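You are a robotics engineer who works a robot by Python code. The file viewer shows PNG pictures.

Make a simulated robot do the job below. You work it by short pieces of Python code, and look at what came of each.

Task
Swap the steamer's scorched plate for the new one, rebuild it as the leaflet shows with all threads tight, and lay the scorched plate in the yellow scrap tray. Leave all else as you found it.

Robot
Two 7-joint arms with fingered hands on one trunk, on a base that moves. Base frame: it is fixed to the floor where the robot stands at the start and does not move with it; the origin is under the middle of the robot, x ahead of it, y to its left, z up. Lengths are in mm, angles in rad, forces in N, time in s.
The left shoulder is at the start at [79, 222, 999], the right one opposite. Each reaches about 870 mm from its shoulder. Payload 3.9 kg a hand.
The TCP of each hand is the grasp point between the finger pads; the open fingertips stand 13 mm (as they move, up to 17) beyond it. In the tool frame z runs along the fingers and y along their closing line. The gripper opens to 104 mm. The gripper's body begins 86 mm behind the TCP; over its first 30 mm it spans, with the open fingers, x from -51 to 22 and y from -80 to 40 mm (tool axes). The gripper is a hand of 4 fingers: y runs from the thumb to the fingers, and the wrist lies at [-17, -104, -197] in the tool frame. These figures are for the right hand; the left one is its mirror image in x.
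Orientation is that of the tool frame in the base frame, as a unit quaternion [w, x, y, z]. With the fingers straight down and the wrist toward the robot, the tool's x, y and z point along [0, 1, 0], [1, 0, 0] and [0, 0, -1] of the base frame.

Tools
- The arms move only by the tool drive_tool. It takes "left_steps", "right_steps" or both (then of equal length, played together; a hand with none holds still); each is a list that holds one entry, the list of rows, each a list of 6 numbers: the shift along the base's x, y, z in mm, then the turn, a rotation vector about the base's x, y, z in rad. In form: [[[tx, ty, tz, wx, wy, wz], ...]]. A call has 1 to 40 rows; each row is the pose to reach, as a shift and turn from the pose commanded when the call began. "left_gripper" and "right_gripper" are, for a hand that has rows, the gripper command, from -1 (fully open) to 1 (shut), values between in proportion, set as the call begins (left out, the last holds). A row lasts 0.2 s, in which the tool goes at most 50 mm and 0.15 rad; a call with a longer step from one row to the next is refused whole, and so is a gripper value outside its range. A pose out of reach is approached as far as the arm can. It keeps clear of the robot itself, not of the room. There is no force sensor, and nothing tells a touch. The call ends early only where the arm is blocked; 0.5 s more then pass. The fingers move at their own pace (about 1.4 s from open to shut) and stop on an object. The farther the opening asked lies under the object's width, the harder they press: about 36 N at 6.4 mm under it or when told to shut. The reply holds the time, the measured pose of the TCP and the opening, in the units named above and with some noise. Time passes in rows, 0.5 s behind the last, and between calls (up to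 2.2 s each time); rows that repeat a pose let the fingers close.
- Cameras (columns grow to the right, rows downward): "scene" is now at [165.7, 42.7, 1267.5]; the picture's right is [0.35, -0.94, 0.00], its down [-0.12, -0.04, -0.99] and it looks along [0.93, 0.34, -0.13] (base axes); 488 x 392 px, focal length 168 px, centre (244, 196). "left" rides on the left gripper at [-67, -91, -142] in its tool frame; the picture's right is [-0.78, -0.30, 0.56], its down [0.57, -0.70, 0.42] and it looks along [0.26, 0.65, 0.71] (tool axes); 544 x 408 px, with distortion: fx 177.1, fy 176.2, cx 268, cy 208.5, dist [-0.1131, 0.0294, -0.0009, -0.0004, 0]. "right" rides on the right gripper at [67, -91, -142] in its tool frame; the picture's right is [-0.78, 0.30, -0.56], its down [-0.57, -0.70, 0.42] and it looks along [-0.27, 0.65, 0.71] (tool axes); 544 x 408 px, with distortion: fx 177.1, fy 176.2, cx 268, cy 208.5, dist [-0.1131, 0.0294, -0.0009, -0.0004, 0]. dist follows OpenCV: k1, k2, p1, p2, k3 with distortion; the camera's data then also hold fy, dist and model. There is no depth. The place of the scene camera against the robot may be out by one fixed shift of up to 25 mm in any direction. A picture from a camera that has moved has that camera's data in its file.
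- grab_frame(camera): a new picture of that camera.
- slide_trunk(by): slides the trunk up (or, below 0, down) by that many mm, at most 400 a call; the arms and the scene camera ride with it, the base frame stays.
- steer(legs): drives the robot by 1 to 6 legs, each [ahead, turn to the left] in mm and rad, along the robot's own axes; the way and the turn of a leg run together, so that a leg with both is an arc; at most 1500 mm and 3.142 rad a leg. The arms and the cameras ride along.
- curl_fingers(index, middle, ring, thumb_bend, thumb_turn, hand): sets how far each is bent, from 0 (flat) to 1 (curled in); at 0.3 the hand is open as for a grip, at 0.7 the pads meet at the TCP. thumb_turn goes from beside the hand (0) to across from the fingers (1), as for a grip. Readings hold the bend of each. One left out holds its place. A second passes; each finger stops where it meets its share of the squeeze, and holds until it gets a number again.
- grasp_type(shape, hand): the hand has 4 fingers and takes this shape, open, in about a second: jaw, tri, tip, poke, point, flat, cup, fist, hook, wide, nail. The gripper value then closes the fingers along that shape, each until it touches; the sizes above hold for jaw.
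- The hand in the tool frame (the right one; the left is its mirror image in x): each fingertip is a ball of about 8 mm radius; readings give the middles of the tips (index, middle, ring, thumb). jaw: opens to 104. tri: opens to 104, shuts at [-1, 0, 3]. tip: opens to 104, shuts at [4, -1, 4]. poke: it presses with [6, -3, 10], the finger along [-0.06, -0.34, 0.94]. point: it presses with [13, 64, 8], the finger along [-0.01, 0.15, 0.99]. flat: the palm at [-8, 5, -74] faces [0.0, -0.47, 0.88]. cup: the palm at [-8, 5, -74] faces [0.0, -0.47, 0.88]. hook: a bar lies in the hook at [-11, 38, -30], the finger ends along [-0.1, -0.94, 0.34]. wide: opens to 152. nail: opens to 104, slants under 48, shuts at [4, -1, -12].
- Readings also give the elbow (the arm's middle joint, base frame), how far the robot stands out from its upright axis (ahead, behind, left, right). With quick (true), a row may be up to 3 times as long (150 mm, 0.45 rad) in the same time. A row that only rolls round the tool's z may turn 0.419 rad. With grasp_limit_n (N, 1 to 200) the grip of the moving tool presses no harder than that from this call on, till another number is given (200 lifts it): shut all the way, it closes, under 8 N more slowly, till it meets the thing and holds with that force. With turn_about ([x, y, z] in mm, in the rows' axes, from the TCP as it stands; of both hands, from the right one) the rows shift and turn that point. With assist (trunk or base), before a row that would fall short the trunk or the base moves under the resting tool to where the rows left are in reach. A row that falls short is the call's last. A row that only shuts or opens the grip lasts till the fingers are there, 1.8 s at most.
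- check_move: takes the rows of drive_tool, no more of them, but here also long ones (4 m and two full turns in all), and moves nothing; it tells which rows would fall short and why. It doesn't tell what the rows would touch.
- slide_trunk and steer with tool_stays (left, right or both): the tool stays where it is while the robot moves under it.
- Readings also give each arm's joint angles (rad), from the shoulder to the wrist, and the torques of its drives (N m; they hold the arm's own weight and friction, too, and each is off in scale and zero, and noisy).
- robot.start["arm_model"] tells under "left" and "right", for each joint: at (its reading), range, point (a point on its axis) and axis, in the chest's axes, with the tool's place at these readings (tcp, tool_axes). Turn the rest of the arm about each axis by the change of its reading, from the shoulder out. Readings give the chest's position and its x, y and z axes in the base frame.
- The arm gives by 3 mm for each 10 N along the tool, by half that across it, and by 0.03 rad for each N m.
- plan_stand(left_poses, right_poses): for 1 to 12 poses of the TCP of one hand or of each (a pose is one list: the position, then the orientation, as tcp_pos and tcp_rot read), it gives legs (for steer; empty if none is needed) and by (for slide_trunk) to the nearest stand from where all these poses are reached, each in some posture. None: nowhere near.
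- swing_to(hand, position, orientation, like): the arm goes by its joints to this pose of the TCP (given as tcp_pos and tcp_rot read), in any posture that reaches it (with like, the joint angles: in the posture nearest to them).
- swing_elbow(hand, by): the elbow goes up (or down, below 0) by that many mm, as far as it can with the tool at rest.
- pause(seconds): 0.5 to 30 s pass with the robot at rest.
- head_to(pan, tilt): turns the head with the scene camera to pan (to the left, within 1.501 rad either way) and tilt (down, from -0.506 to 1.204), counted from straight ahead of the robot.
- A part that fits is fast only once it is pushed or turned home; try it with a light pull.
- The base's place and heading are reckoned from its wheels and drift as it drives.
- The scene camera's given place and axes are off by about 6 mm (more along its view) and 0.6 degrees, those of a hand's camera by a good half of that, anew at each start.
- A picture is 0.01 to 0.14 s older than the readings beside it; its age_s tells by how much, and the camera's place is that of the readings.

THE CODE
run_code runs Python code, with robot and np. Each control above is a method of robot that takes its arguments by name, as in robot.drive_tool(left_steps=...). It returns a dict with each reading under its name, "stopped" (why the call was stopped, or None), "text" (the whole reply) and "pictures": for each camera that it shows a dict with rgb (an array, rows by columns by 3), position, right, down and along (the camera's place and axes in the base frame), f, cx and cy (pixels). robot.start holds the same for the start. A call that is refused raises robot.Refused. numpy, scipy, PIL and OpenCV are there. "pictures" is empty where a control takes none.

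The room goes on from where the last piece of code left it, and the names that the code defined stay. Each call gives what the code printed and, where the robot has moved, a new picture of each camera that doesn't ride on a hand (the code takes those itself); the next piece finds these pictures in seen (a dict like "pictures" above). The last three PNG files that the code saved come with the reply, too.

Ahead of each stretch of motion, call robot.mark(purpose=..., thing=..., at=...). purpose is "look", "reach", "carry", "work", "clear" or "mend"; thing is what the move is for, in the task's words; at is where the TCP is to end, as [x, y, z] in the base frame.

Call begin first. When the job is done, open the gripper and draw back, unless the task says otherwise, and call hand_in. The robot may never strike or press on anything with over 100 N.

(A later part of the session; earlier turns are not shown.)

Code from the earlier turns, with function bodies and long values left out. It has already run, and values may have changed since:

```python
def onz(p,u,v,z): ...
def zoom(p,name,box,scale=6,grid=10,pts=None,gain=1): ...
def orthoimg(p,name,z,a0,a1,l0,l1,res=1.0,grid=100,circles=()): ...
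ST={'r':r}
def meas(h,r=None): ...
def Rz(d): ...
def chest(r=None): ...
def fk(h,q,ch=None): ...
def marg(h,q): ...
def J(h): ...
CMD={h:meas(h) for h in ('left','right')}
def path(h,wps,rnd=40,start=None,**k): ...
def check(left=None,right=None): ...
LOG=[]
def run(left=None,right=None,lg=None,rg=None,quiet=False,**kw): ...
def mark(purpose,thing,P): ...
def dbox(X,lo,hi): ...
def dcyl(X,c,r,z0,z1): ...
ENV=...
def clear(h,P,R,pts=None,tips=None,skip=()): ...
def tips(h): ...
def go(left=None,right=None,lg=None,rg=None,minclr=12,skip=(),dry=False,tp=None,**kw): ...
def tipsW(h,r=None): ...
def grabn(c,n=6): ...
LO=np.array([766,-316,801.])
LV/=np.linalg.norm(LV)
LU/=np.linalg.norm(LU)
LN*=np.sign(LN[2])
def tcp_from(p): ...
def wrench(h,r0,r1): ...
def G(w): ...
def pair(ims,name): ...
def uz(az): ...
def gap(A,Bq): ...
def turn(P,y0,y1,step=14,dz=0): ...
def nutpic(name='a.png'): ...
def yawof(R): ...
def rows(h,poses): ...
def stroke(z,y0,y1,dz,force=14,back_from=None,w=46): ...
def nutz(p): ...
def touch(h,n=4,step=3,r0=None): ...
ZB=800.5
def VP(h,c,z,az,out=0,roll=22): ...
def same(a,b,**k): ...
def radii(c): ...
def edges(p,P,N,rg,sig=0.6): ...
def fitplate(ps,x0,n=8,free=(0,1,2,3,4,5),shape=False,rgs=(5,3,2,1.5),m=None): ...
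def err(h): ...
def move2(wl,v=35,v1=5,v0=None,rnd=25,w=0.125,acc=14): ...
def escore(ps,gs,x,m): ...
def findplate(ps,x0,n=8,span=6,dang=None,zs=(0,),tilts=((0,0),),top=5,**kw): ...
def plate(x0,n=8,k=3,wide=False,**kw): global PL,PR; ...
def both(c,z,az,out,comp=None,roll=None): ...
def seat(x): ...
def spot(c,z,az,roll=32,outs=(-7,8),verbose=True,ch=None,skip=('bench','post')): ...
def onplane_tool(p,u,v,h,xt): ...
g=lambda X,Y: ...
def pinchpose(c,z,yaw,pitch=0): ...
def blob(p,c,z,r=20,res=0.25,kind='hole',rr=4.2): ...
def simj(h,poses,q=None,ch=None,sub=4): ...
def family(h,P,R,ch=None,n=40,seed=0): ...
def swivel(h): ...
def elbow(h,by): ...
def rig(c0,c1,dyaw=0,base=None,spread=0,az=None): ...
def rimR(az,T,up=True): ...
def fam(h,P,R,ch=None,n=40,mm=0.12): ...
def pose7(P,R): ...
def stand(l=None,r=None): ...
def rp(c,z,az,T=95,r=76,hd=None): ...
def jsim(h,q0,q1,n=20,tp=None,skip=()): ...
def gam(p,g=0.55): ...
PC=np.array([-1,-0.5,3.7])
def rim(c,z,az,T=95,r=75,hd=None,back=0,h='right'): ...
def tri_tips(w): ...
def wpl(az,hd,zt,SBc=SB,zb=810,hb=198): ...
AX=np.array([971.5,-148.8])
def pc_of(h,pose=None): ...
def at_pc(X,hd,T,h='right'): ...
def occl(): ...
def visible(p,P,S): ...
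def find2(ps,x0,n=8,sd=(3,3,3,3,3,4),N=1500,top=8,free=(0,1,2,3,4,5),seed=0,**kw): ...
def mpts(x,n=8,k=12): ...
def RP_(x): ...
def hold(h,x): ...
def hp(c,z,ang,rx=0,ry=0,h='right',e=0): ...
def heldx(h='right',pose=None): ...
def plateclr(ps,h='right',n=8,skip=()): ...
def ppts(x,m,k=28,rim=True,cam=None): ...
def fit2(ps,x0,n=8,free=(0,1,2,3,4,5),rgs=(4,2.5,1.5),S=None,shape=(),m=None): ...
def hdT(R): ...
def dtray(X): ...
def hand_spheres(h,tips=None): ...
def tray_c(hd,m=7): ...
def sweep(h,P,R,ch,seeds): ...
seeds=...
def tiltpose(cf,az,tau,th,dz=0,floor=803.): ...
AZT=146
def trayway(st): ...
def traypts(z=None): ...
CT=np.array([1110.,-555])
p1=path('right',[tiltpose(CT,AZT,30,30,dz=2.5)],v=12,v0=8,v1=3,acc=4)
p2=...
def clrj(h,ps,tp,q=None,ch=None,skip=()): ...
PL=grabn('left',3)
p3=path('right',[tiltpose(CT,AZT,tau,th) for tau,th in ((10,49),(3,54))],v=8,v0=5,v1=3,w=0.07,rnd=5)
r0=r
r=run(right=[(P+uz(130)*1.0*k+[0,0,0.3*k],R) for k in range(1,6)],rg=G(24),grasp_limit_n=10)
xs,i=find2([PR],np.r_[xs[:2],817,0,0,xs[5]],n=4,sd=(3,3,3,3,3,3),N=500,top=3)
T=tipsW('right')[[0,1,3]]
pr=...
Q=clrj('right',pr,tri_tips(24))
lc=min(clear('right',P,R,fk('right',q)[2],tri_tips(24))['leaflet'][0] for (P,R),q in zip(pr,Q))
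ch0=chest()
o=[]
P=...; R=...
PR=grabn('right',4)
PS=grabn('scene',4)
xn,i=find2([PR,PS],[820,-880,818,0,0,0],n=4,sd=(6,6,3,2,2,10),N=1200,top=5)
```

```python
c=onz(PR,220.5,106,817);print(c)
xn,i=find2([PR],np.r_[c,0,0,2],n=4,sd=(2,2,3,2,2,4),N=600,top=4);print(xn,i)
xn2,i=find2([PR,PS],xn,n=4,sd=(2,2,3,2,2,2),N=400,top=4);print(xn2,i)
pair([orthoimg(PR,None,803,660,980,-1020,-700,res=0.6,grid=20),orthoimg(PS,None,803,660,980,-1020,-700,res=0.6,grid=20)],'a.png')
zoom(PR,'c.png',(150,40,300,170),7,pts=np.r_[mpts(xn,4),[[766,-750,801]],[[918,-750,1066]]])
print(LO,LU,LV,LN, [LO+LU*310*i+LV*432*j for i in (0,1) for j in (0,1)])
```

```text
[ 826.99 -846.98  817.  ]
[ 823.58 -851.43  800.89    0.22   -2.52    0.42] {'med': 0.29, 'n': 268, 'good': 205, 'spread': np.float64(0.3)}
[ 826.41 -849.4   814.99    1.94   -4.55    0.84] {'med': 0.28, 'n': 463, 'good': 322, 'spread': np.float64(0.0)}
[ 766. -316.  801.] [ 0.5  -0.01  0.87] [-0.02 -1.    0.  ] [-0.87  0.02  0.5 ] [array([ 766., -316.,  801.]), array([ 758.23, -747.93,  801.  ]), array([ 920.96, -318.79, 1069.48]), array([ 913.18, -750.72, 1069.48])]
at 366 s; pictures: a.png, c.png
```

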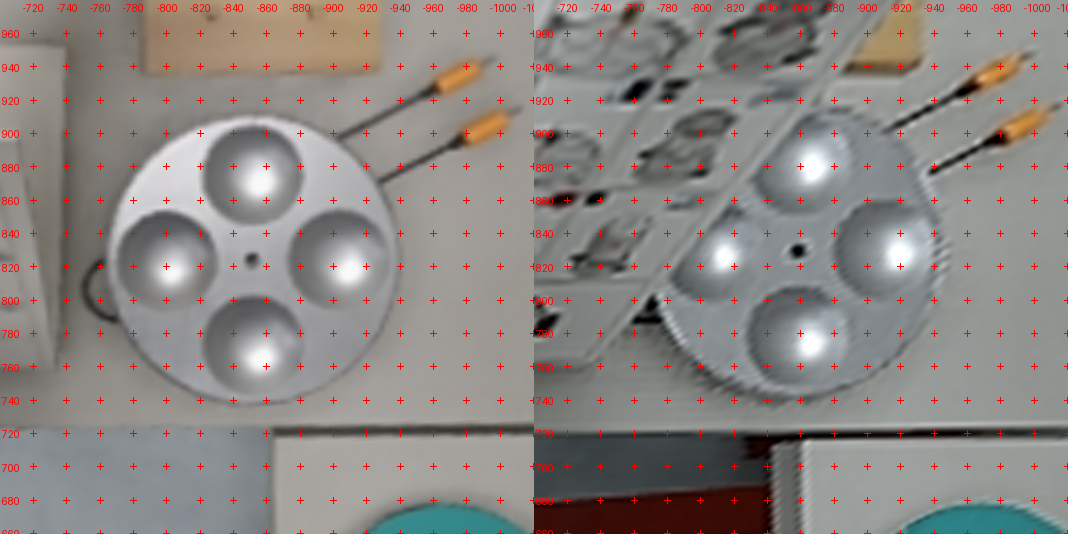

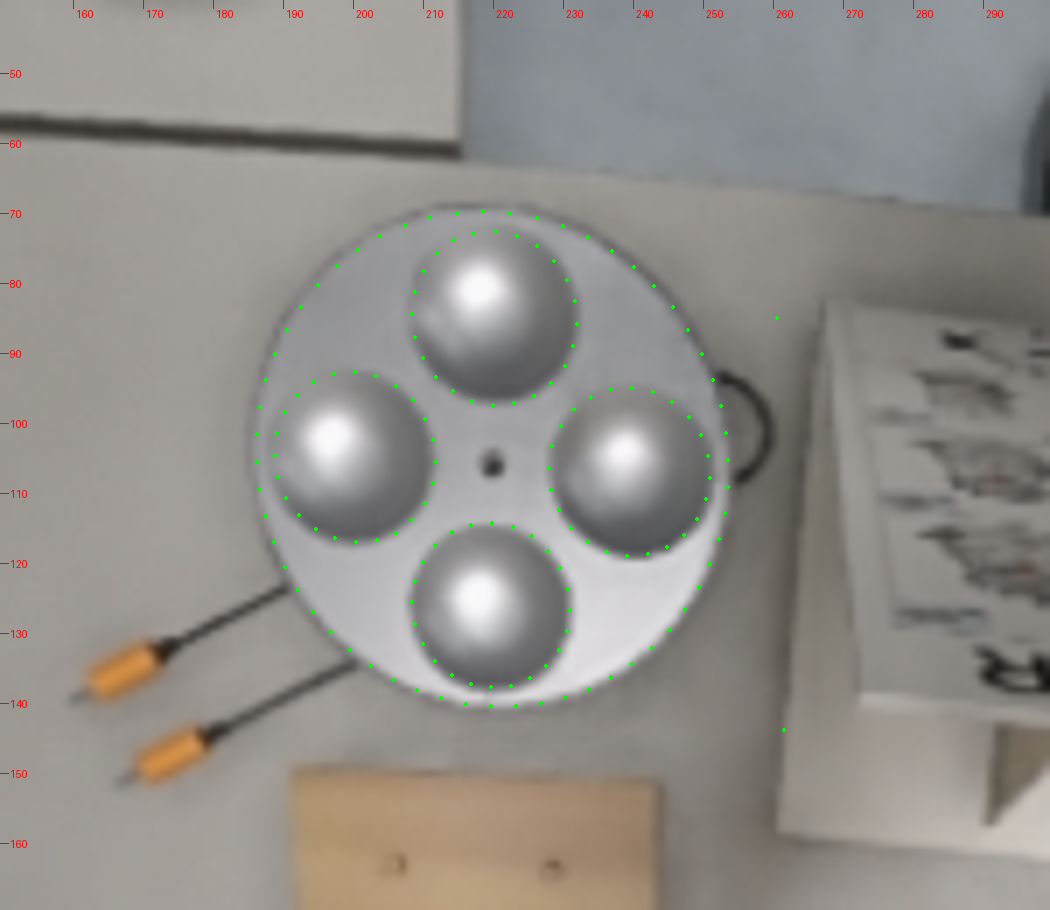

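```python
xn=np.array([827,-848,816,0,0,0.8]);cF=chest()
ENV['leaflet']=lambda X:dbox((X-LO)@np.array([LU,LV,LN]).T,(0,-2,-4),(310,424,0))
ENV['bench']=lambda X:np.minimum(dbox(X,(714,-1600,720),(1330,500,ZB)),dbox(X,(720,-1600,720),(1330,-600,ZB)))
ENV['side']=lambda X:np.minimum(dbox(X,(-600,-1500,720),(716,-864,ZB+1)),dcyl(X,np.array([608,-968.]),72,ZB,ZB+22))
for da,dz in ((0,0),(-180,0),(-180,-100)):
    ch=(cF[0]+[da,0,dz],cF[1])
    for az,hd in ((140,150),(142,162),(143,168),(222,200),(224,210)):
        P,R=rim(xn,819,az,58,r=74,hd=hd);S=sweep('right',P,R,ch,seeds+[J('right'),[.6,1.2,-1.3,1.5,.3,-.8,-2]]);S=[s for s in S if s[0][5]<0]
        if S:
            q,pts=max(S,key=lambda s:marg('right',s[0]));c_=clear('right',P,R,pts,tri_tips(8),skip=('bench',));k=min(c_,key=lambda k:c_[k][0]);print(da,dz,az,hd,q.round(2),round(marg('right',q),2),k,c_[k])
        else: print(da,dz,az,hd,None)
for dz in (0,-100):
  ch=(cF[0]+[-180,0,dz],cF[1])
  for hd in (155,165,172):
    for z in (930,1050):
        P,R=rim(AX,z,146,90,r=74,hd=hd);S=[s for s in sweep('right',P,R,ch,[[1.2,.3,-1.6,1.7,.2,-1.3,-1.4],[1.6,.2,-1.9,1.7,.5,-1.5,-.8],[.6,0,-1.3,1.6,-.3,-1.5,-1.6]])]
        print('post',dz,hd,z,[(q.round(2),round(marg('right',q),2)) for q,pts in S][:2])
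```

```text
0 0 140 150 [ 0.04  1.58 -1.44  1.85 -0.33 -0.48 -0.73] 0.66 leaflet (10, 14)
0 0 142 162 [ 0.32  1.62 -1.78  1.75 -0.75 -0.36 -0.44] 0.76 leaflet (23, 14)
0 0 143 168 [ 0.18  1.63 -1.61  1.7  -0.93 -0.28 -0.39] 0.81 leaflet (30, 14)
0 0 222 200 None
0 0 224 210 None
-180 0 140 150 [ 0.42  1.35 -1.44  1.64  0.45 -0.54 -1.42] 0.88 leaflet (10, 14)
-180 0 142 162 [ 0.39  1.38 -1.44  1.62  0.42 -0.41 -1.59] 0.89 leaflet (23, 14)
-180 0 143 168 [ 0.39  1.4  -1.45  1.61  0.43 -0.34 -1.7 ] 0.9 leaflet (30, 14)
-180 0 222 200 None
-180 0 224 210 None
-180 -100 140 150 [ 0.88  1.64 -1.84  1.95  0.56 -0.56 -1.37] 0.56 leaflet (10, 14)
-180 -100 142 162 [ 0.89  1.68 -1.9   1.94  0.51 -0.41 -1.54] 0.58 leaflet (23, 14)
-180 -100 143 168 [ 0.9   1.69 -1.93  1.92  0.51 -0.34 -1.65] 0.59 leaflet (30, 14)
-180 -100 222 200 None
-180 -100 224 210 None
post 0 155 930 []
post 0 155 1050 []
post 0 165 930 []
post 0 165 1050 []
post 0 172 930 []
post 0 172 1050 [(array([ 1.2 , -0.18, -1.6 ,  0.99,  0.3 , -1.4 , -1.25]), 0.22), (array([ 1.5 , -0.17, -1.91,  1.07,  0.71, -1.3 , -1.02]), 0.23)]
post -100 155 930 []
post -100 155 1050 []
post -100 165 930 []
post -100 165 1050 [(array([ 1.36, -0.18, -1.44,  1.06,  0.42, -1.62, -1.29]), 0.23), (array([ 1.67, -0.12, -1.73,  1.15,  0.85, -1.49, -1.07]), 0.28)]
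post -100 172 930 [(array([ 1.17, -0.21, -1.63,  0.91,  0.29, -1.35, -1.23]), 0.19), (array([ 1.46, -0.21, -1.95,  1.  ,  0.7 , -1.27, -1.01]), 0.19)]
post -100 172 1050 [(array([ 1.34, -0.07, -1.46,  1.23,  0.39, -1.57, -1.33]), 0.33), (array([ 1.67, -0.02, -1.75,  1.3 ,  0.79, -1.42, -1.08]), 0.38)]
at 366 s; pictures: none, as the robot has not moved
```

```python
legs=[[-38,-0.62],[-130,0],[-38,0.62]]
c0,R0=chest();p=c0.copy();th=0;o=[]
for d,t in legs:
    for k in range(5):
        p=p+d/5*np.r_[np.cos(th+t/10),np.sin(th+t/10),0];th+=t/5;ch=(p,Rz(np.degrees(th))@R0);row=[]
        for h in ('left','right'):
            P,R,pts,_=fk(h,J(h),ch);c_=clear(h,P,R,pts,tips(h));k_=min(c_,key=lambda k:c_[k][0]);row.append((k_,c_[k_][0]))
        o.append(row)
print(p,o)
chH=(p+[0,0,-100],R0)
for h in ('left','right'):
    P,R,pts,_=fk(h,J(h),chH);c_=clear(h,P,R,pts,tips(h));print(h,P.round(),{k:v for k,v in c_.items() if v[0]<100})
for ch in (chH,(p,R0)):
  for az,hd in ((142,162),(143,168)):
    P,R=rim(xn,819,az,58,r=74,hd=hd);S=[s for s in sweep('right',P,R,ch,seeds+[J('right'),[.6,1.2,-1.3,1.5,.3,-.8,-2]]) if s[0][5]<0];print(az,hd,[q.round(2) for q,_ in S][:3])
for hd in (160,168):
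    for z in (930,1050):
        P,R=rim(AX,z,146,90,r=74,hd=hd);S=[s for s in sweep('right',P,R,chH,[[1.2,.3,-1.6,1.7,.2,-1.3,-1.4],[1.6,.2,-1.9,1.7,.5,-1.5,-.8]])]
        print('post',hd,z,[(q.round(2),round(marg('right',q),2)) for q,pts in S][:2])
for az,hd in ((186.7,195),(186.7,205)):
    P,R=rim((776.7,54.2),820,az,88,hd=hd);print('A',[(q.round(2),round(marg('right',q),2)) for q,pts in sweep('right',P,R,chH,[[.8,0,-1.8,1.2,0,-1.3,-1.4],[.3,0,-1.5,1.2,-.5,-1.3,-1.6]])])
```

```text
[ 309.37 -202.07 1356.2 ] [[('shelf', 67), ('leaflet', 68)], [('shelf', 98), ('leaflet', 94)], [('shelf', 119), ('leaflet', 159)], [('shelf', 126), ('leafback', 205)], [('wall', 136), ('leafback', 258)], [('leaflet', 150), ('leafback', 277)], [('leaflet', 134), ('leafback', 296)], [('leaflet', 120), ('side', 303)], [('leaflet', 109), ('side', 304)], [('leaflet', 103), ('side', 307)], [('post', 105), ('leafback', 291)], [('post', 114), ('leafback', 232)], [('shelf', 153), ('leaflet', 178)], [('shelf', 186), ('leaflet', 129)], [('dome', 141), ('leafback', 88)]]
left [ 852.  133. 1051.] {'dome': (67, 13)}
right [ 843. -643. 1052.] {'leaflet': (38, 6), 'leafback': (38, 6)}
142 162 [array([ 1.  ,  1.68, -2.06,  1.72,  0.85, -0.2 , -1.89]), array([ 1.27,  1.63, -2.44,  1.65,  0.47, -0.07, -1.44]), array([ 1.19,  1.65, -2.31,  1.69,  0.68, -0.12, -1.68])]
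143 168 [array([ 1.11,  1.67, -2.21,  1.7 ,  0.94, -0.12, -2.05]), array([ 1.24,  1.64, -2.42,  1.63,  0.51, -0.01, -1.6 ]), array([ 1.21,  1.65, -2.36,  1.67,  0.75, -0.06, -1.85])]
142 162 [array([ 0.65,  1.39, -1.86,  1.31,  0.3 , -0.04, -1.33]), array([ 0.62,  1.4 , -1.81,  1.35,  0.46, -0.07, -1.51]), array([ 0.65,  1.39, -1.88,  1.28,  0.14, -0.  , -1.16])]
143 168 [array([ 0.6 ,  1.4 , -1.8 ,  1.34,  0.56, -0.02, -1.71]), array([ 0.53,  1.41, -1.65,  1.39,  0.87, -0.11, -2.08]), array([ 0.61,  1.4 , -1.81,  1.32,  0.49, -0.01, -1.64])]
post 160 930 [(array([ 1.1 ,  0.02, -1.58,  1.2 ,  0.25, -1.57, -1.13]), 0.42), (array([ 1.45,  0.02, -1.92,  1.29,  0.7 , -1.45, -0.85]), 0.42)]
post 160 1050 [(array([ 1.25,  0.13, -1.42,  1.46,  0.36, -1.77, -1.23]), 0.23), (array([ 1.63,  0.19, -1.74,  1.54,  0.8 , -1.6 , -0.93]), 0.41)]
post 168 930 [(array([ 1.09,  0.12, -1.61,  1.35,  0.21, -1.5 , -1.18]), 0.5), (array([ 1.47,  0.11, -1.96,  1.42,  0.61, -1.38, -0.86]), 0.51)]
post 168 1050 [(array([ 1.24,  0.23, -1.45,  1.6 ,  0.34, -1.69, -1.28]), 0.32), (array([ 1.65,  0.27, -1.78,  1.67,  0.73, -1.5 , -0.97]), 0.5)]
A [(array([ 0.74, -0.21, -1.87,  1.18, -0.15, -1.35, -1.23]), 0.19), (array([ 0.36, -0.22, -1.57,  1.1 , -0.58, -1.23, -1.51]), 0.18)]
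A [(array([ 0.79, -0.09, -1.89,  1.32, -0.18, -1.24, -1.29]), 0.31), (array([ 0.38, -0.09, -1.58,  1.25, -0.55, -1.12, -1.63]), 0.31)]
at 366 s; pictures: none, as the robot has not moved
```

```python
print(swivel('right'))
for nm,ch in (('home',chH),('here',chest())):
    for T in (58,90):
        P,R=rim(xn,819 if T<80 else 900,142,T,r=74,hd=163);print(nm,T)
        last=-999
        for s,q,el in family('right',P,R,ch,n=70):
            if q[5]<0 and s-last>14 and marg('right',q)>0.1: print('   ',round(s),q.round(2),el.round());last=s
```

```text
(110, array([ 631., -793., 1451.]))
home 58
    -107 [ 1.38  0.35  2.39  1.37 -1.06 -0.96  1.67] [ 680. -473. 1209.]
    -84 [ 1.17  0.13  2.06  1.42 -0.79 -1.17  1.85] [ 660. -434. 1140.]
    -61 [ 0.89 -0.01  1.69  1.47 -0.53 -1.33  2.07] [ 615. -417. 1072.]
    -45 [ 0.68 -0.04  1.42  1.5  -0.34 -1.41  2.23] [ 575. -420. 1033.]
    -22 [ 0.37  0.01  1.04  1.55 -0.07 -1.46  2.5 ] [ 506. -445.  993.]
    78 [-0.33  1.07 -0.05  1.68  0.9  -0.93 -2.75] [ 337. -678. 1120.]
    110 [-0.22  1.48 -0.48  1.71  1.07 -0.59 -2.46] [ 378. -712. 1215.]
    134 [ 0.58  1.7  -1.55  1.74  1.01 -0.29 -2.13] [ 438. -710. 1280.]
home 90
    -112 [ 1.44  0.42  2.46  1.71 -0.4  -1.3   1.08] [ 681. -487. 1231.]
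    -97 [ 1.32  0.24  2.3   1.74 -0.26 -1.35  1.27] [ 677. -449. 1184.]
    -63 [ 0.93 -0.1   1.86  1.82  0.07 -1.37  1.72] [ 614. -389. 1074.]
    -44 [ 0.64 -0.19  1.55  1.86  0.22 -1.32  1.97] [ 555. -381. 1022.]
    -30 [ 0.4  -0.19  1.29  1.88  0.33 -1.25  2.16] [ 501. -389.  992.]
    -12 [ 0.12 -0.12  1.    1.89  0.43 -1.14  2.39] [ 433. -414.  970.]
    8 [-0.13  0.05  0.72  1.9   0.53 -0.99  2.65] [ 362. -458.  968.]
    55 [-0.52  0.62  0.26  1.87  0.51 -0.56 -2.9 ] [ 262. -593. 1049.]
    88 [-0.65  1.09 -0.02  1.75 -0.06 -0.26 -1.87] [ 270. -673. 1148.]
    125 [-0.56  1.6  -0.37  1.59 -1.14 -0.26 -0.27] [ 349. -714. 1256.]
    143 [ 0.33  1.81 -1.44  1.63 -1.18 -0.44  0.  ] [ 409. -711. 1300.]
here 58
    -79 [ 1.07  0.01  2.44  1.77 -0.42 -1.2   1.3 ] [ 812. -502. 1198.]
    -59 [ 0.87 -0.24  2.15  1.81 -0.26 -1.27  1.57] [ 762. -452. 1152.]
    9 [-0.36 -0.26  0.69  1.91  0.24 -1.18  2.56] [ 482. -464. 1081.]
    33 [-0.6   0.03  0.37  1.92  0.36 -1.05  2.9 ] [ 409. -532. 1104.]
    67 [-0.78  0.51  0.05  1.92  0.43 -0.8  -2.88] [ 368. -648. 1168.]
    111 [-0.76  1.16 -0.38  1.87  0.18 -0.46 -1.99] [ 430. -773. 1271.]
    130 [ 2.55  2.43  2.43  1.67 -0.31 -0.28 -1.33] [ 495. -782. 1314.]
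    154 [ 0.14  1.62 -1.58  1.75 -0.72 -0.33 -0.53] [ 577. -813. 1341.]
    169 [ 0.76  1.56 -2.29  1.71 -0.9  -0.41 -0.17] [ 635. -805. 1352.]
here 90
    -180 [ 0.32  1.59 -1.96  1.77 -1.11 -1.07 -0.15] [ 589. -812. 1337.]
    -56 [ 0.9  -0.12  2.44  1.99  0.33 -1.64  1.21] [ 773. -479. 1156.]
    35 [-0.73 -0.22  0.53  2.08  0.9  -0.66  2.29] [ 390. -459. 1123.]
    59 [-0.91  0.11  0.24  2.05  0.74 -0.34  2.72] [ 334. -535. 1161.]
    102 [-1.    0.73  0.16  1.8  -2.55 -0.03  0.28] [ 338. -690. 1244.]
    146 [-0.78  1.38 -0.58  1.73 -1.36 -0.69 -0.33] [ 458. -795. 1316.]
    177 [ 0.19  1.6  -1.81  1.77 -1.13 -1.04 -0.16] [ 577. -812. 1337.]
at 366 s; pictures: none, as the robot has not moved
```

```python
ENV['new']=lambda X:dcyl(X,xn[:2],87,ZB,819)
azn=141;hdn=162
pre=rim(xn,846,azn,57,r=74,hd=hdn,back=36)
for w1,w2 in (((930,-880,1100),(780,-850,950)),((900,-900,1060),(770,-840,930))):
    pr=path('right',[(np.array(w1,float),rimR(152,57),60),(np.array(w2,float),rimR(160,60),60),pre],v=36,v0=10,v1=8,acc=9)
    Q=clrj('right',pr,tri_tips(14));print(Q.round(2));print(check(right=pr)[:300])
```

```text
least-motion 0.2 [ 0.96  1.63 -2.55  1.85 -0.91 -0.48 -0.17] {'bench': (25, 0, 16), 'leaflet': (48, 6, 16), 'new': (24, 0, 15)}
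[[ 1.48  1.82 -1.73  2.19  1.33 -1.1  -1.79]
 [ 1.46  1.88 -1.75  2.2   1.32 -1.05 -1.84]
 [ 1.43  1.95 -1.77  2.21  1.3  -0.99 -1.91]
 [ 1.4   2.02 -1.81  2.2   1.29 -0.92 -2.01]
 [ 1.36  2.08 -1.84  2.19  1.29 -0.85 -2.1 ]
 [ 1.32  2.14 -1.89  2.19  1.26 -0.75 -2.17]
 [ 1.27  2.18 -1.95  2.22  1.18 -0.65 -2.17]
 [ 1.22  2.2  -2.03  2.24  1.03 -0.55 -2.1 ]
 [ 1.2   2.2  -2.14  2.25  0.83 -0.45 -1.99]
 [ 1.22  2.2  -2.3   2.22  0.56 -0.36 -1.82]
 [ 1.35  2.2  -2.55  2.17  0.26 -0.29 -1.62]
 [ 1.24  2.1  -2.56  2.03 -0.4  -0.19 -0.93]
 [ 1.17  1.98 -2.56  1.94 -0.85 -0.21 -0.43]
 [ 1.09  1.85 -2.56  1.91 -0.94 -0.31 -0.27]
 [ 1.03  1.75 -2.56  1.89 -0.93 -0.39 -0.21]
 [ 0.98  1.67 -2.56  1.87 -0.92 -0.45 -0.18]
 [ 0.96  1.63 -2.55  1.85 -0.91 -0.48 -0.17]]
every row is in reach
right fingertips at the last pose, as now bent (base frame): [[989.0, -423.0, 828.0], [986.0, -403.0, 828.0], [950.0, -388.0, 882.0], [1009.0, -412.0, 863.0]]
least-motion 0.2 [ 0.96  1.63 -2.55  1.85 -0.91 -0.48 -0.17] {'bench': (25, 0, 16), 'leaflet': (34, 16, 4), 'new': (24, 0, 15)}
[[ 1.47  1.82 -1.73  2.19  1.33 -1.09 -1.78]
 [ 1.45  1.87 -1.75  2.2   1.31 -1.05 -1.82]
 [ 1.42  1.94 -1.78  2.22  1.28 -0.99 -1.88]
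 [ 1.38  2.   -1.82  2.22  1.25 -0.91 -1.94]
 [ 1.34  2.06 -1.86  2.21  1.23 -0.83 -2.02]
 [ 1.3   2.1  -1.9   2.18  1.22 -0.74 -2.09]
 [ 1.26  2.13 -1.95  2.17  1.19 -0.64 -2.14]
 [ 1.21  2.16 -2.02  2.18  1.08 -0.53 -2.12]
 [ 1.18  2.16 -2.12  2.19  0.87 -0.43 -2.  ]
 [ 1.2   2.16 -2.28  2.18  0.58 -0.34 -1.79]
 [ 1.33  2.16 -2.52  2.14  0.24 -0.28 -1.55]
 [ 1.24  2.08 -2.56  2.02 -0.4  -0.2  -0.91]
 [ 1.17  1.97 -2.56  1.94 -0.84 -0.22 -0.42]
 [ 1.09  1.85 -2.56  1.91 -0.94 -0.32 -0.25]
 [ 1.02  1.75 -2.56  1.89 -0.94 -0.4  -0.2 ]
 [ 0.98  1.67 -2.56  1.87 -0.92 -0.45 -0.18]
 [ 0.96  1.63 -2.55  1.85 -0.91 -0.48 -0.17]]
every row is in reach
right fingertips at the last pose, as now bent (base frame): [[989.0, -423.0, 828.0], [986.0, -403.0, 828.0], [950.0, -388.0, 882.0], [1009.0, -412.0, 863.0]]
at 366 s; pictures: scene
```

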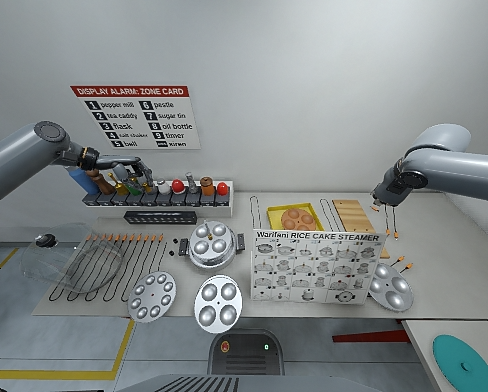

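```python
pr=path('right',[(np.array((930,-880,1100.)),rimR(152,57),60),(np.array((780,-850,950.)),rimR(160,60),60),pre],v=36,v0=10,v1=8,acc=9)
nx=path('right',[rim(xn,819,azn,57,r=74,hd=hdn),rim(xn+[-15,-5,0,0,0,0],880,azn,90,r=74,hd=hdn),rim((850,-880),1100,azn,90,r=74,hd=hdn),rim((1080,-700),1180,azn,90,r=74,hd=hdn),rim((1140,-330),1180,146,90,r=74,hd=167)],start=pr[-1],rnd=30)
Q=clrj('right',pr+nx,tri_tips(8));print(Q[len(pr)::2].round(2));print(check(right=pr+nx)[:300])
```

```text
least-motion 0.2 [ 0.94  0.37 -1.19  1.85  0.07 -1.81 -1.56] {'bench': (9, 1, 18), 'side': (59, 1, 18), 'leaflet': (27, 14, 18), 'leafback': (58, 14, 30), 'new': (-9, 0, 18)}
[[ 0.95  1.58 -2.53  1.8  -0.9  -0.46 -0.13]
 [ 0.85  1.51 -2.48  1.75 -0.95 -0.7  -0.06]
 [ 0.72  1.46 -2.46  1.73 -0.98 -1.06 -0.04]
 [ 0.77  1.63 -2.48  1.86 -1.08 -1.15 -0.07]
 [ 0.92  2.06 -2.44  2.06 -1.28 -0.85 -0.13]
 [ 0.91  2.43 -2.2   2.23 -1.42 -0.5  -0.07]
 [ 0.9   2.38 -2.07  2.4  -0.93 -0.52 -0.51]
 [ 0.34  2.26 -1.33  2.5  -0.45 -0.7  -0.67]
 [-0.08  2.09 -0.61  2.5   0.03 -0.86 -0.98]
 [ 0.21  1.47 -0.66  2.46  0.2  -1.27 -1.54]
 [ 0.47  1.14 -0.88  2.4   0.12 -1.54 -1.61]
 [ 0.66  0.86 -1.04  2.27  0.07 -1.7  -1.61]
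 [ 0.81  0.61 -1.13  2.09  0.06 -1.79 -1.59]
 [ 0.92  0.41 -1.18  1.9   0.07 -1.81 -1.56]]
every row is in reach
right fingertips at the last pose, as now bent (base frame): [[1104.0, 177.0, 1159.0], [1099.0, 197.0, 1159.0], [1039.0, 204.0, 1186.0], [1101.0, 186.0, 1200.0]]
at 366 s; pictures: scene
```

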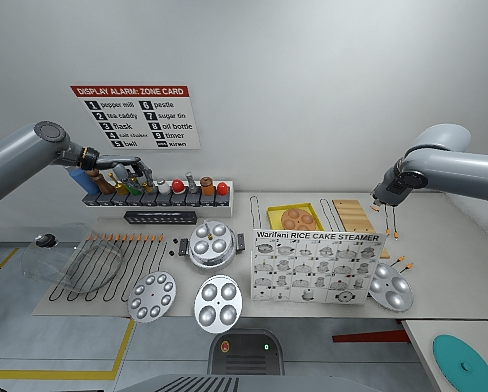

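```python
mark('reach','new plate',rim(xn,819,azn,57,r=74,hd=hdn)[0])
go(right=pr,rg=G(12),tp={'right':tri_tips(14)},minclr=15);print(swivel('right'),tips('right')[[0,1,3]].ravel())
PR=grabn('right',5);PS=grabn('scene',4)
x,i=find2([PR],xn,n=4,sd=(3,3,3,2,2,2),N=600,top=4);print(x,i);print(find2([PR,PS],xn,n=4,sd=(3,3,3,2,2,2),N=400,top=4))
T=tipsW('right')[[0,1,3]];print(T)
zoom(PR,'c.png',(90,120,390,360),3.6,grid=20,pts=np.r_[mpts(x,4),T]);orthoimg(PR,'a.png',802,660,940,-980,-700,res=0.4,grid=20)
```

```text
sim right 17 err 0.0 margin 0.27 q [ 0.11  1.73 -1.61  1.9  -0.75 -0.39 -0.5 ] elbow [ 569. -813. 1372.] {'bench': (25, 0, 16), 'side': (68, 0, 15), 'leaflet': (48, 6, 16), 'new': (24, 0, 15)}
right t 370.4 P [ 731.92 -789.71  849.7 ] dP [0.19 0.51 2.1 ] dR [-0.06 -0.23  0.11] open 11.2 q [ 0.76  1.69 -2.32  1.87 -0.88 -0.45 -0.27] tq [ 3.63  9.6   0.23  2.23 -0.02 -0.17 -0.02]
(171, array([ 610., -809., 1380.])) [  8.5  14.2   4.2 -10.8  13.6   4.2   0.  -14.9   2.8]
[ 829.55 -847.46  816.08   -0.58   -1.99    0.48] {'med': 0.19, 'n': 245, 'good': 227, 'spread': np.float64(0.0)}
(array([ 828.55, -847.32,  817.09,   -0.53,   -1.63,    0.47]), {'med': 0.28, 'n': 458, 'good': 345, 'spread': np.float64(0.1)})
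[[ 725.36 -796.52  835.48]
 [ 731.6  -778.25  835.99]
 [ 741.84 -792.91  860.71]]
at 370 s; pictures: scene, c.png, a.png
```

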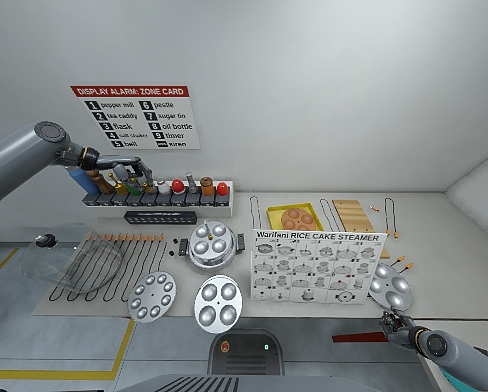

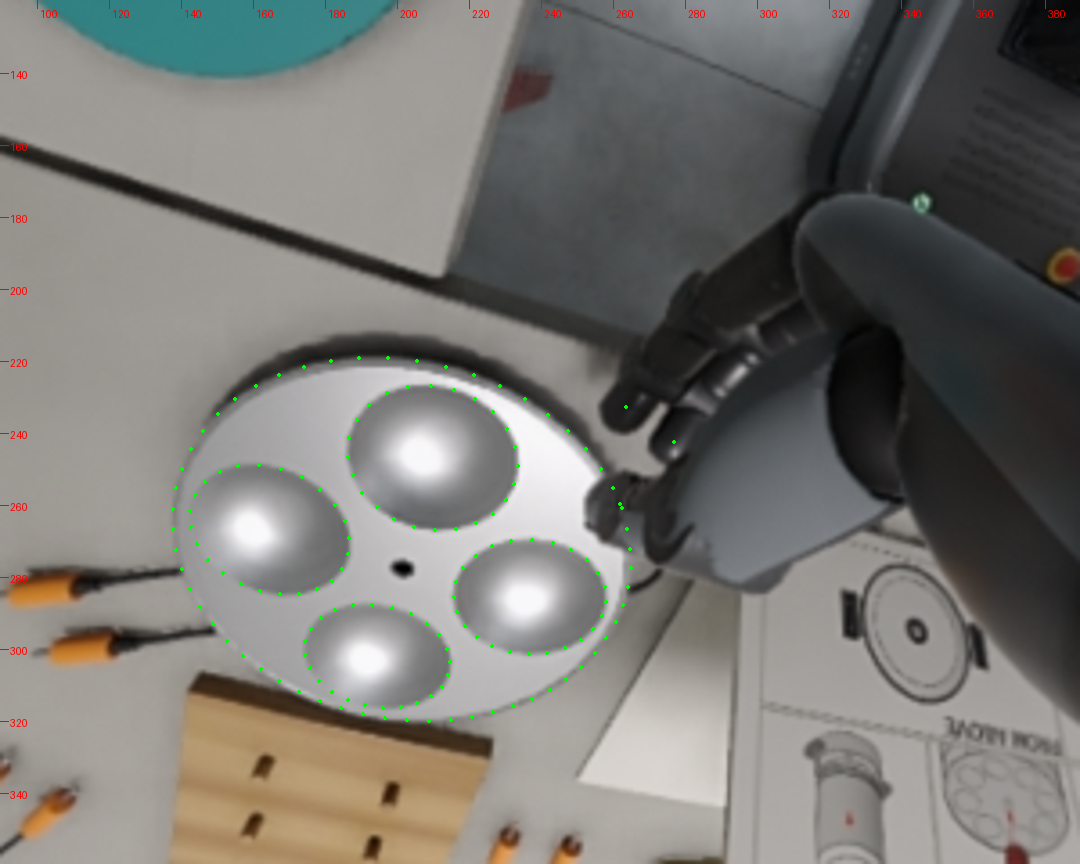

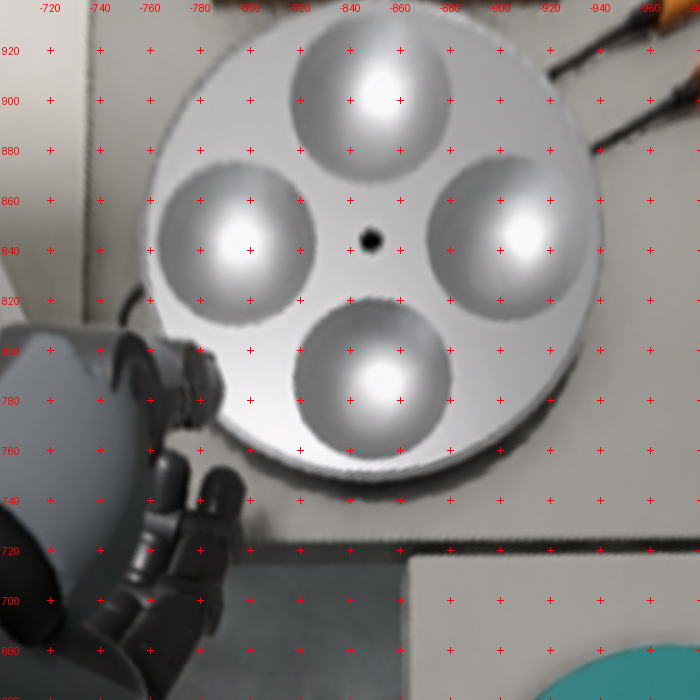

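```python
xn=np.array([829.2,-847.4,816.4,-0.55,-1.9,0.5]);azn=149;hdn=160
FT=np.array([-1.2,13.9,4.2])
def at_f(X,hd,T,e=0): R=rimR(hd,T);return np.array(X,float)-R@FT-e,R
F0=np.r_[xn[:2],807.3]+91*uz(azn);e=err('right')*[1,1,0.5]
pr=path('right',[at_f(F0+14*uz(hdn)+[0,0,5],hdn,55,e)+(4,),at_f(F0+9*uz(hdn),hdn,55,e)],v=10,v0=8,v1=3)
r0=ST['r'];r=go(right=pr,minclr=-3,tp={'right':tri_tips(11)});T=tipsW('right')[[0,1,3]];print(wrench('right',r0,r)[0],tips('right')[[0,1,3]].ravel(),T,np.linalg.norm(T[:,:2]-xn[:2],axis=1))
PR=grabn('right',5);x,i=find2([PR],xn,n=4,sd=(2,2,2,1,1,1),N=300,top=3);print(x,i)
zoom(PR,'c.png',(200,180,330,300),8,pts=np.r_[T],gain=1.2)
```

```text
sim right 4 err 0.0 margin 0.54 q [ 0.21  1.64 -1.68  1.79 -0.63 -0.34 -0.55] elbow [ 581. -813. 1348.] {'bench': (-1, 0, 3), 'side': (55, 0, 3), 'leaflet': (37, 13, 3), 'leafback': (69, 13, 0), 'new': (4, 18, 3)}
right t 371.7 P [ 745.11 -798.62  822.5 ] dP [-1.29  2.02  2.46] dR [ 0.49  0.25 -0.06] open 9.8 q [ 0.65  1.63 -2.17  1.78 -0.81 -0.35 -0.27] tq [ 3.54  8.87  1.55  0.    0.16 -0.2   0.03]
[ 3.7 -3.1 -9. ] [  8.5  14.2   4.2 -11.    7.6   0.5   0.  -14.9   2.8] [[ 737.71 -804.87  808.44]
 [ 745.15 -786.87  816.09]
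 [ 755.34 -802.43  833.02]] [100.89 103.58  86.48]
[ 829.38 -847.46  816.96   -0.62   -2.01    0.47] {'med': 0.18, 'n': 239, 'good': 224, 'spread': np.float64(0.0)}
at 372 s; pictures: scene, c.png
```

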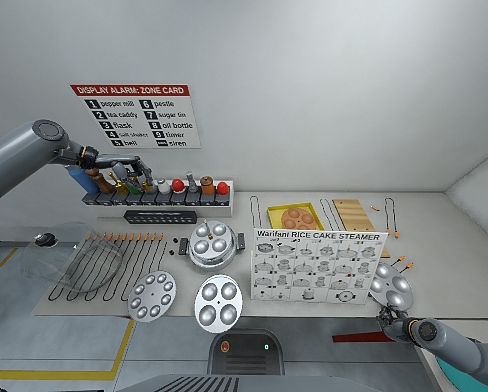

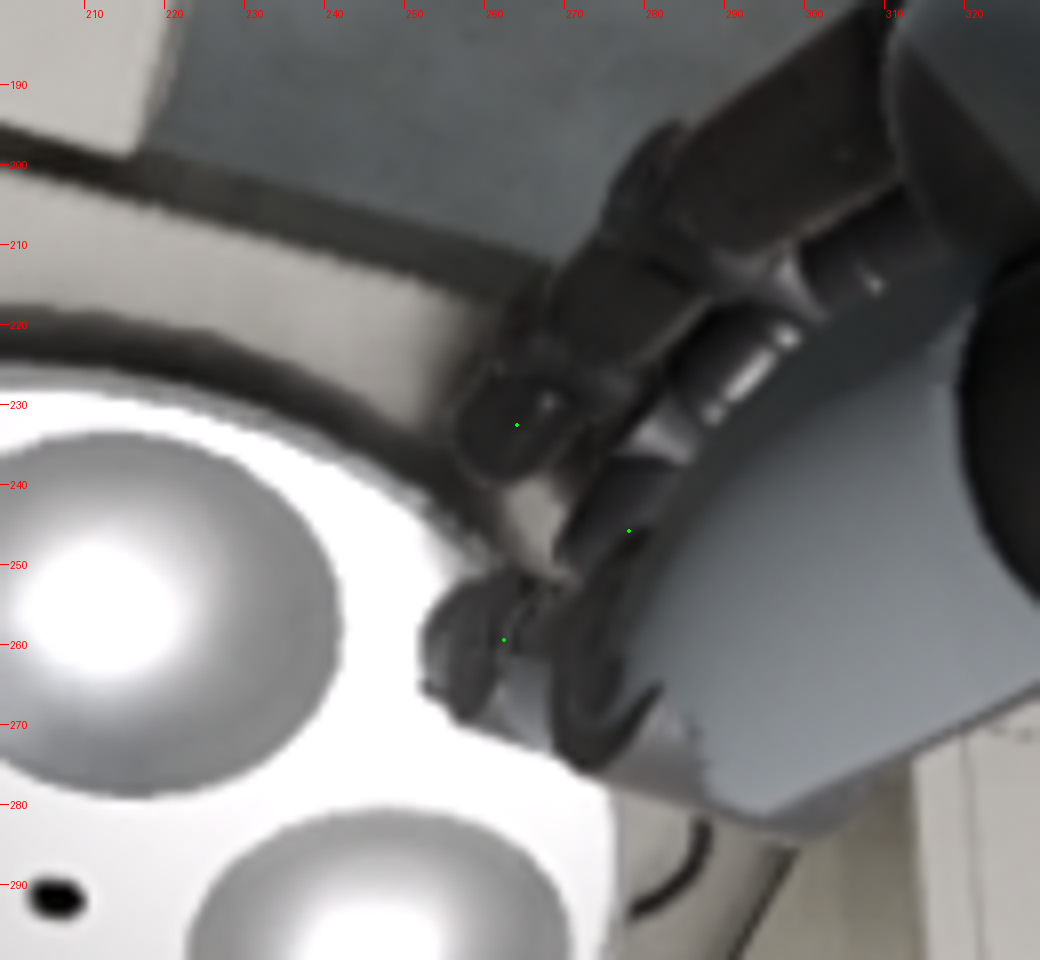

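```python
import inspect
pr=grabn('right');pl=grabn('left');psn=grabn('scene')
print(xn,FT,F0,PC,CMD['right'][0],meas('right')[0],hdT(meas('right')[1]))
print(tipsW('right').round(1))
print({k:v for k,v in ST['r'].items() if k not in('pictures','text')}.keys())
zoom(gam(pr),'a.png',(0,0,544,408),2,50,pts=mpts(xn))
zoom(gam(psn),'b.png',(0,0,488,392),2,50,pts=mpts(xn))
zoom(gam(pl),'c.png',(0,0,544,408),2,50)
```

```text
[ 829.2  -847.4   816.4    -0.55   -1.9     0.5 ] [-1.2 13.9  4.2] [ 751.2  -800.53  807.3 ] [-1.  -0.5  3.7] [ 746.4  -800.64  820.04] [ 745.11 -798.62  822.5 ] (160.20208705319965, 54.59646550790332)
[[ 737.7 -804.9  808.4]
 [ 745.1 -786.9  816.1]
 [ 718.7 -757.4  858.6]
 [ 755.3 -802.4  833. ]]
dict_keys(['stopped', 'clock', 'left_tcp_pos', 'left_tcp_rot', 'left_opening', 'left_shape', 'left_bend', 'left_fingertips', 'left_joint angles', 'left_joint torques', 'left_elbow', 'right_tcp_pos', 'right_tcp_rot', 'right_opening', 'right_shape', 'right_bend', 'right_fingertips', 'right_joint angles', 'right_joint torques', 'right_elbow', "right joints allow a turn about the tool's z of", 'trunk travel left (down, up)', 'robot x, y, heading', 'stands out', 'chest position', 'chest axes', 'head pan, tilt'])
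at 372 s; pictures: a.png, b.png, c.png
```

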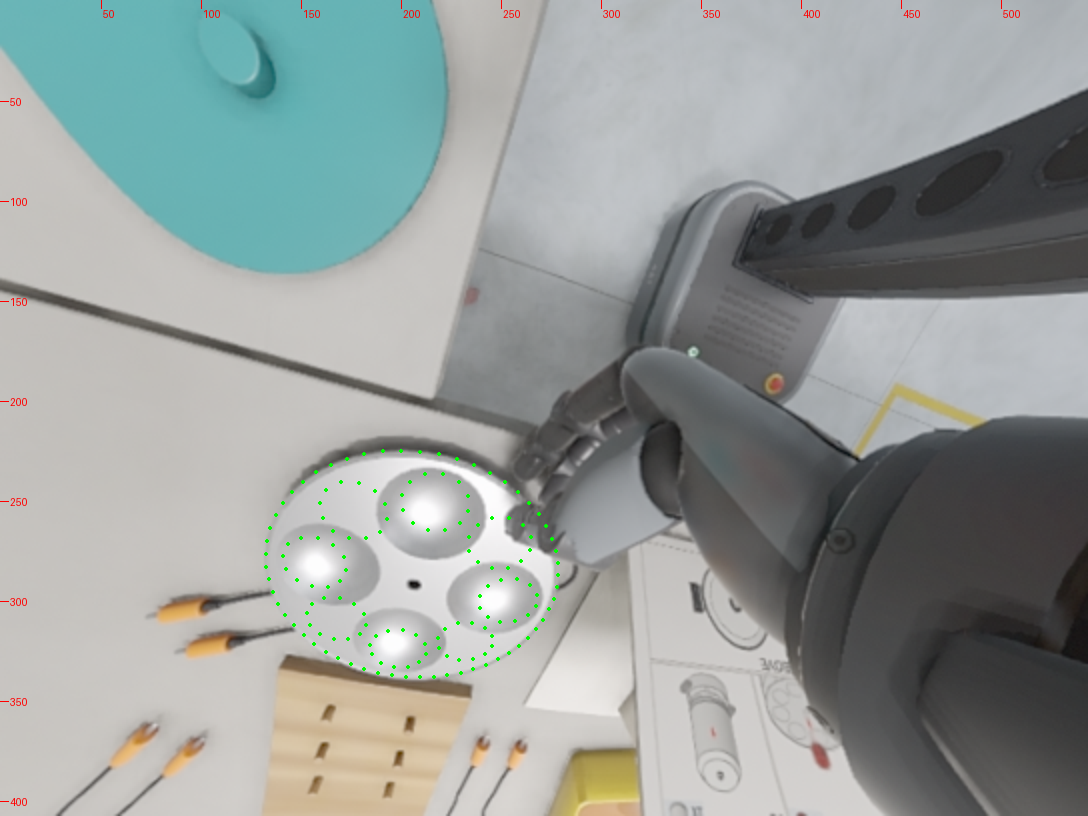

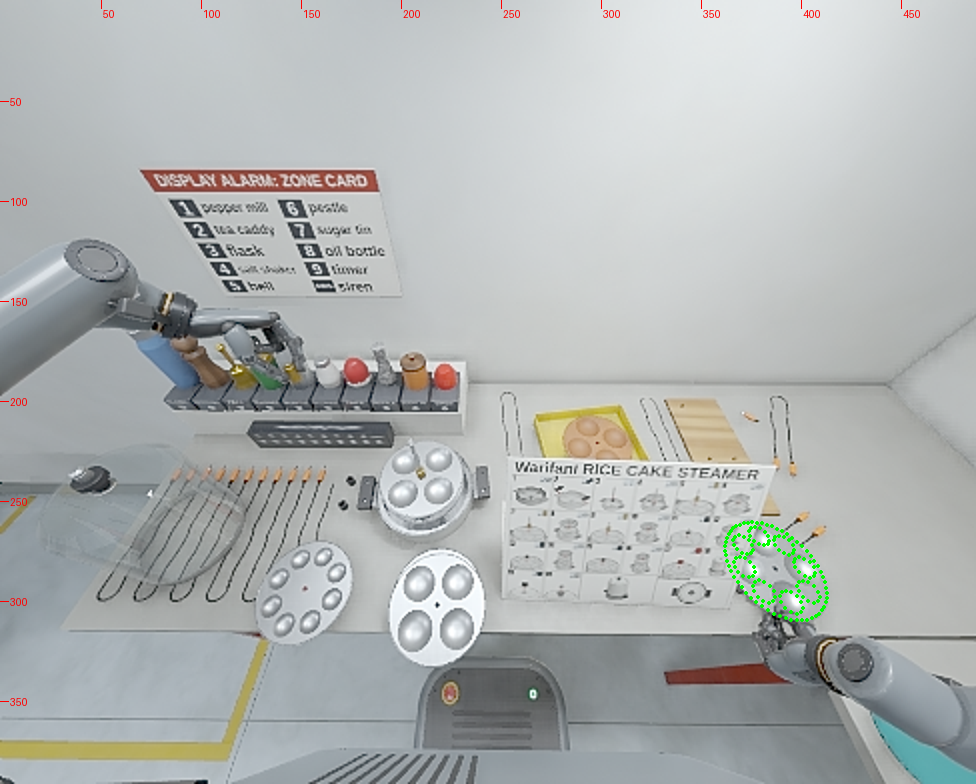

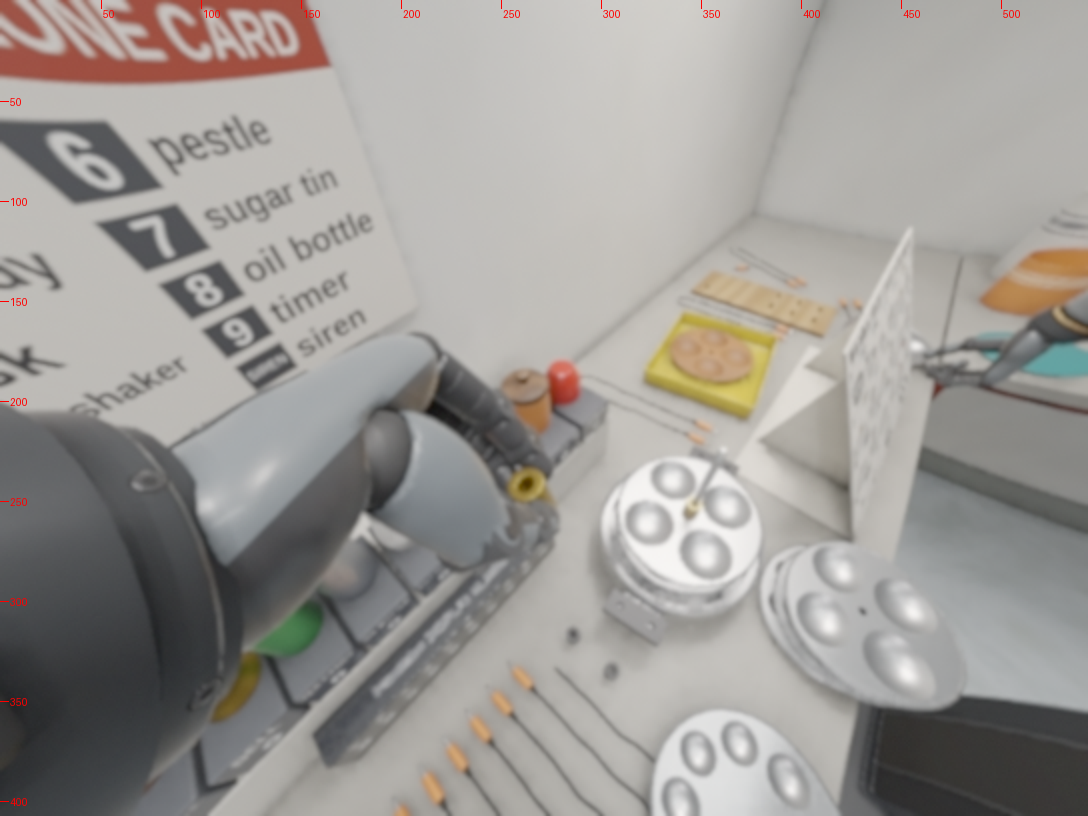

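```python
r=ST['r'];print(r['right_fingertips'],r['right_bend'],r['right_opening'])
for q in LOG[-4:]:
    print(q['clock'],np.array(q['right_fingertips']).round(1).tolist(),q['right_bend'],meas('right',q)[0].round(1),np.round(hdT(meas('right',q)[1]),1))
zoom(gam(pr),'a.png',(220,200,340,320),8,10,pts=tipsW('right'))
zoom(gam(psn),'b.png',(350,270,430,350),12,10,pts=tipsW('right'))
im=orthoimg(gam(pr),None,802,680,980,-980,-700,0.3,20,circles=[(xn[0],xn[1],87)]);im.save('c.png')
```

```text
[[8.5, 14.2, 4.2], [-11.0, 7.6, 0.5], [-29.9, -6.7, -52.5], [0.0, -14.9, 2.8]] [0.65, 0.71, 0.95, 0.66, 1.0] 9.8
363.3 [[9.4, 19.8, 4.6], [-11.2, 21.8, 1.7], [-30.1, -6.8, -54.0], [-0.2, -20.8, 3.1]] [0.6, 0.6, 0.95, 0.61, 1.0] [1045.6 -509.8  830.1] [122.7  35.7]
366.5 [[9.4, 19.8, 4.6], [-10.4, 20.6, 4.5], [-30.1, -6.8, -54.0], [-0.2, -20.8, 3.1]] [0.61, 0.61, 0.95, 0.61, 1.0] [1019.8 -739.6 1151.4] [145.2  55. ]
370.4 [[8.5, 14.2, 4.2], [-10.8, 13.6, 4.2], [-29.9, -6.7, -52.5], [0.0, -14.9, 2.8]] [0.65, 0.66, 0.95, 0.66, 1.0] [ 731.9 -789.7  849.7] [162.1  57.2]
371.7 [[8.5, 14.2, 4.2], [-11.0, 7.6, 0.5], [-29.9, -6.7, -52.5], [0.0, -14.9, 2.8]] [0.65, 0.71, 0.95, 0.66, 1.0] [ 745.1 -798.6  822.5] [160.2  54.6]
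at 372 s; pictures: a.png, b.png, c.png
```

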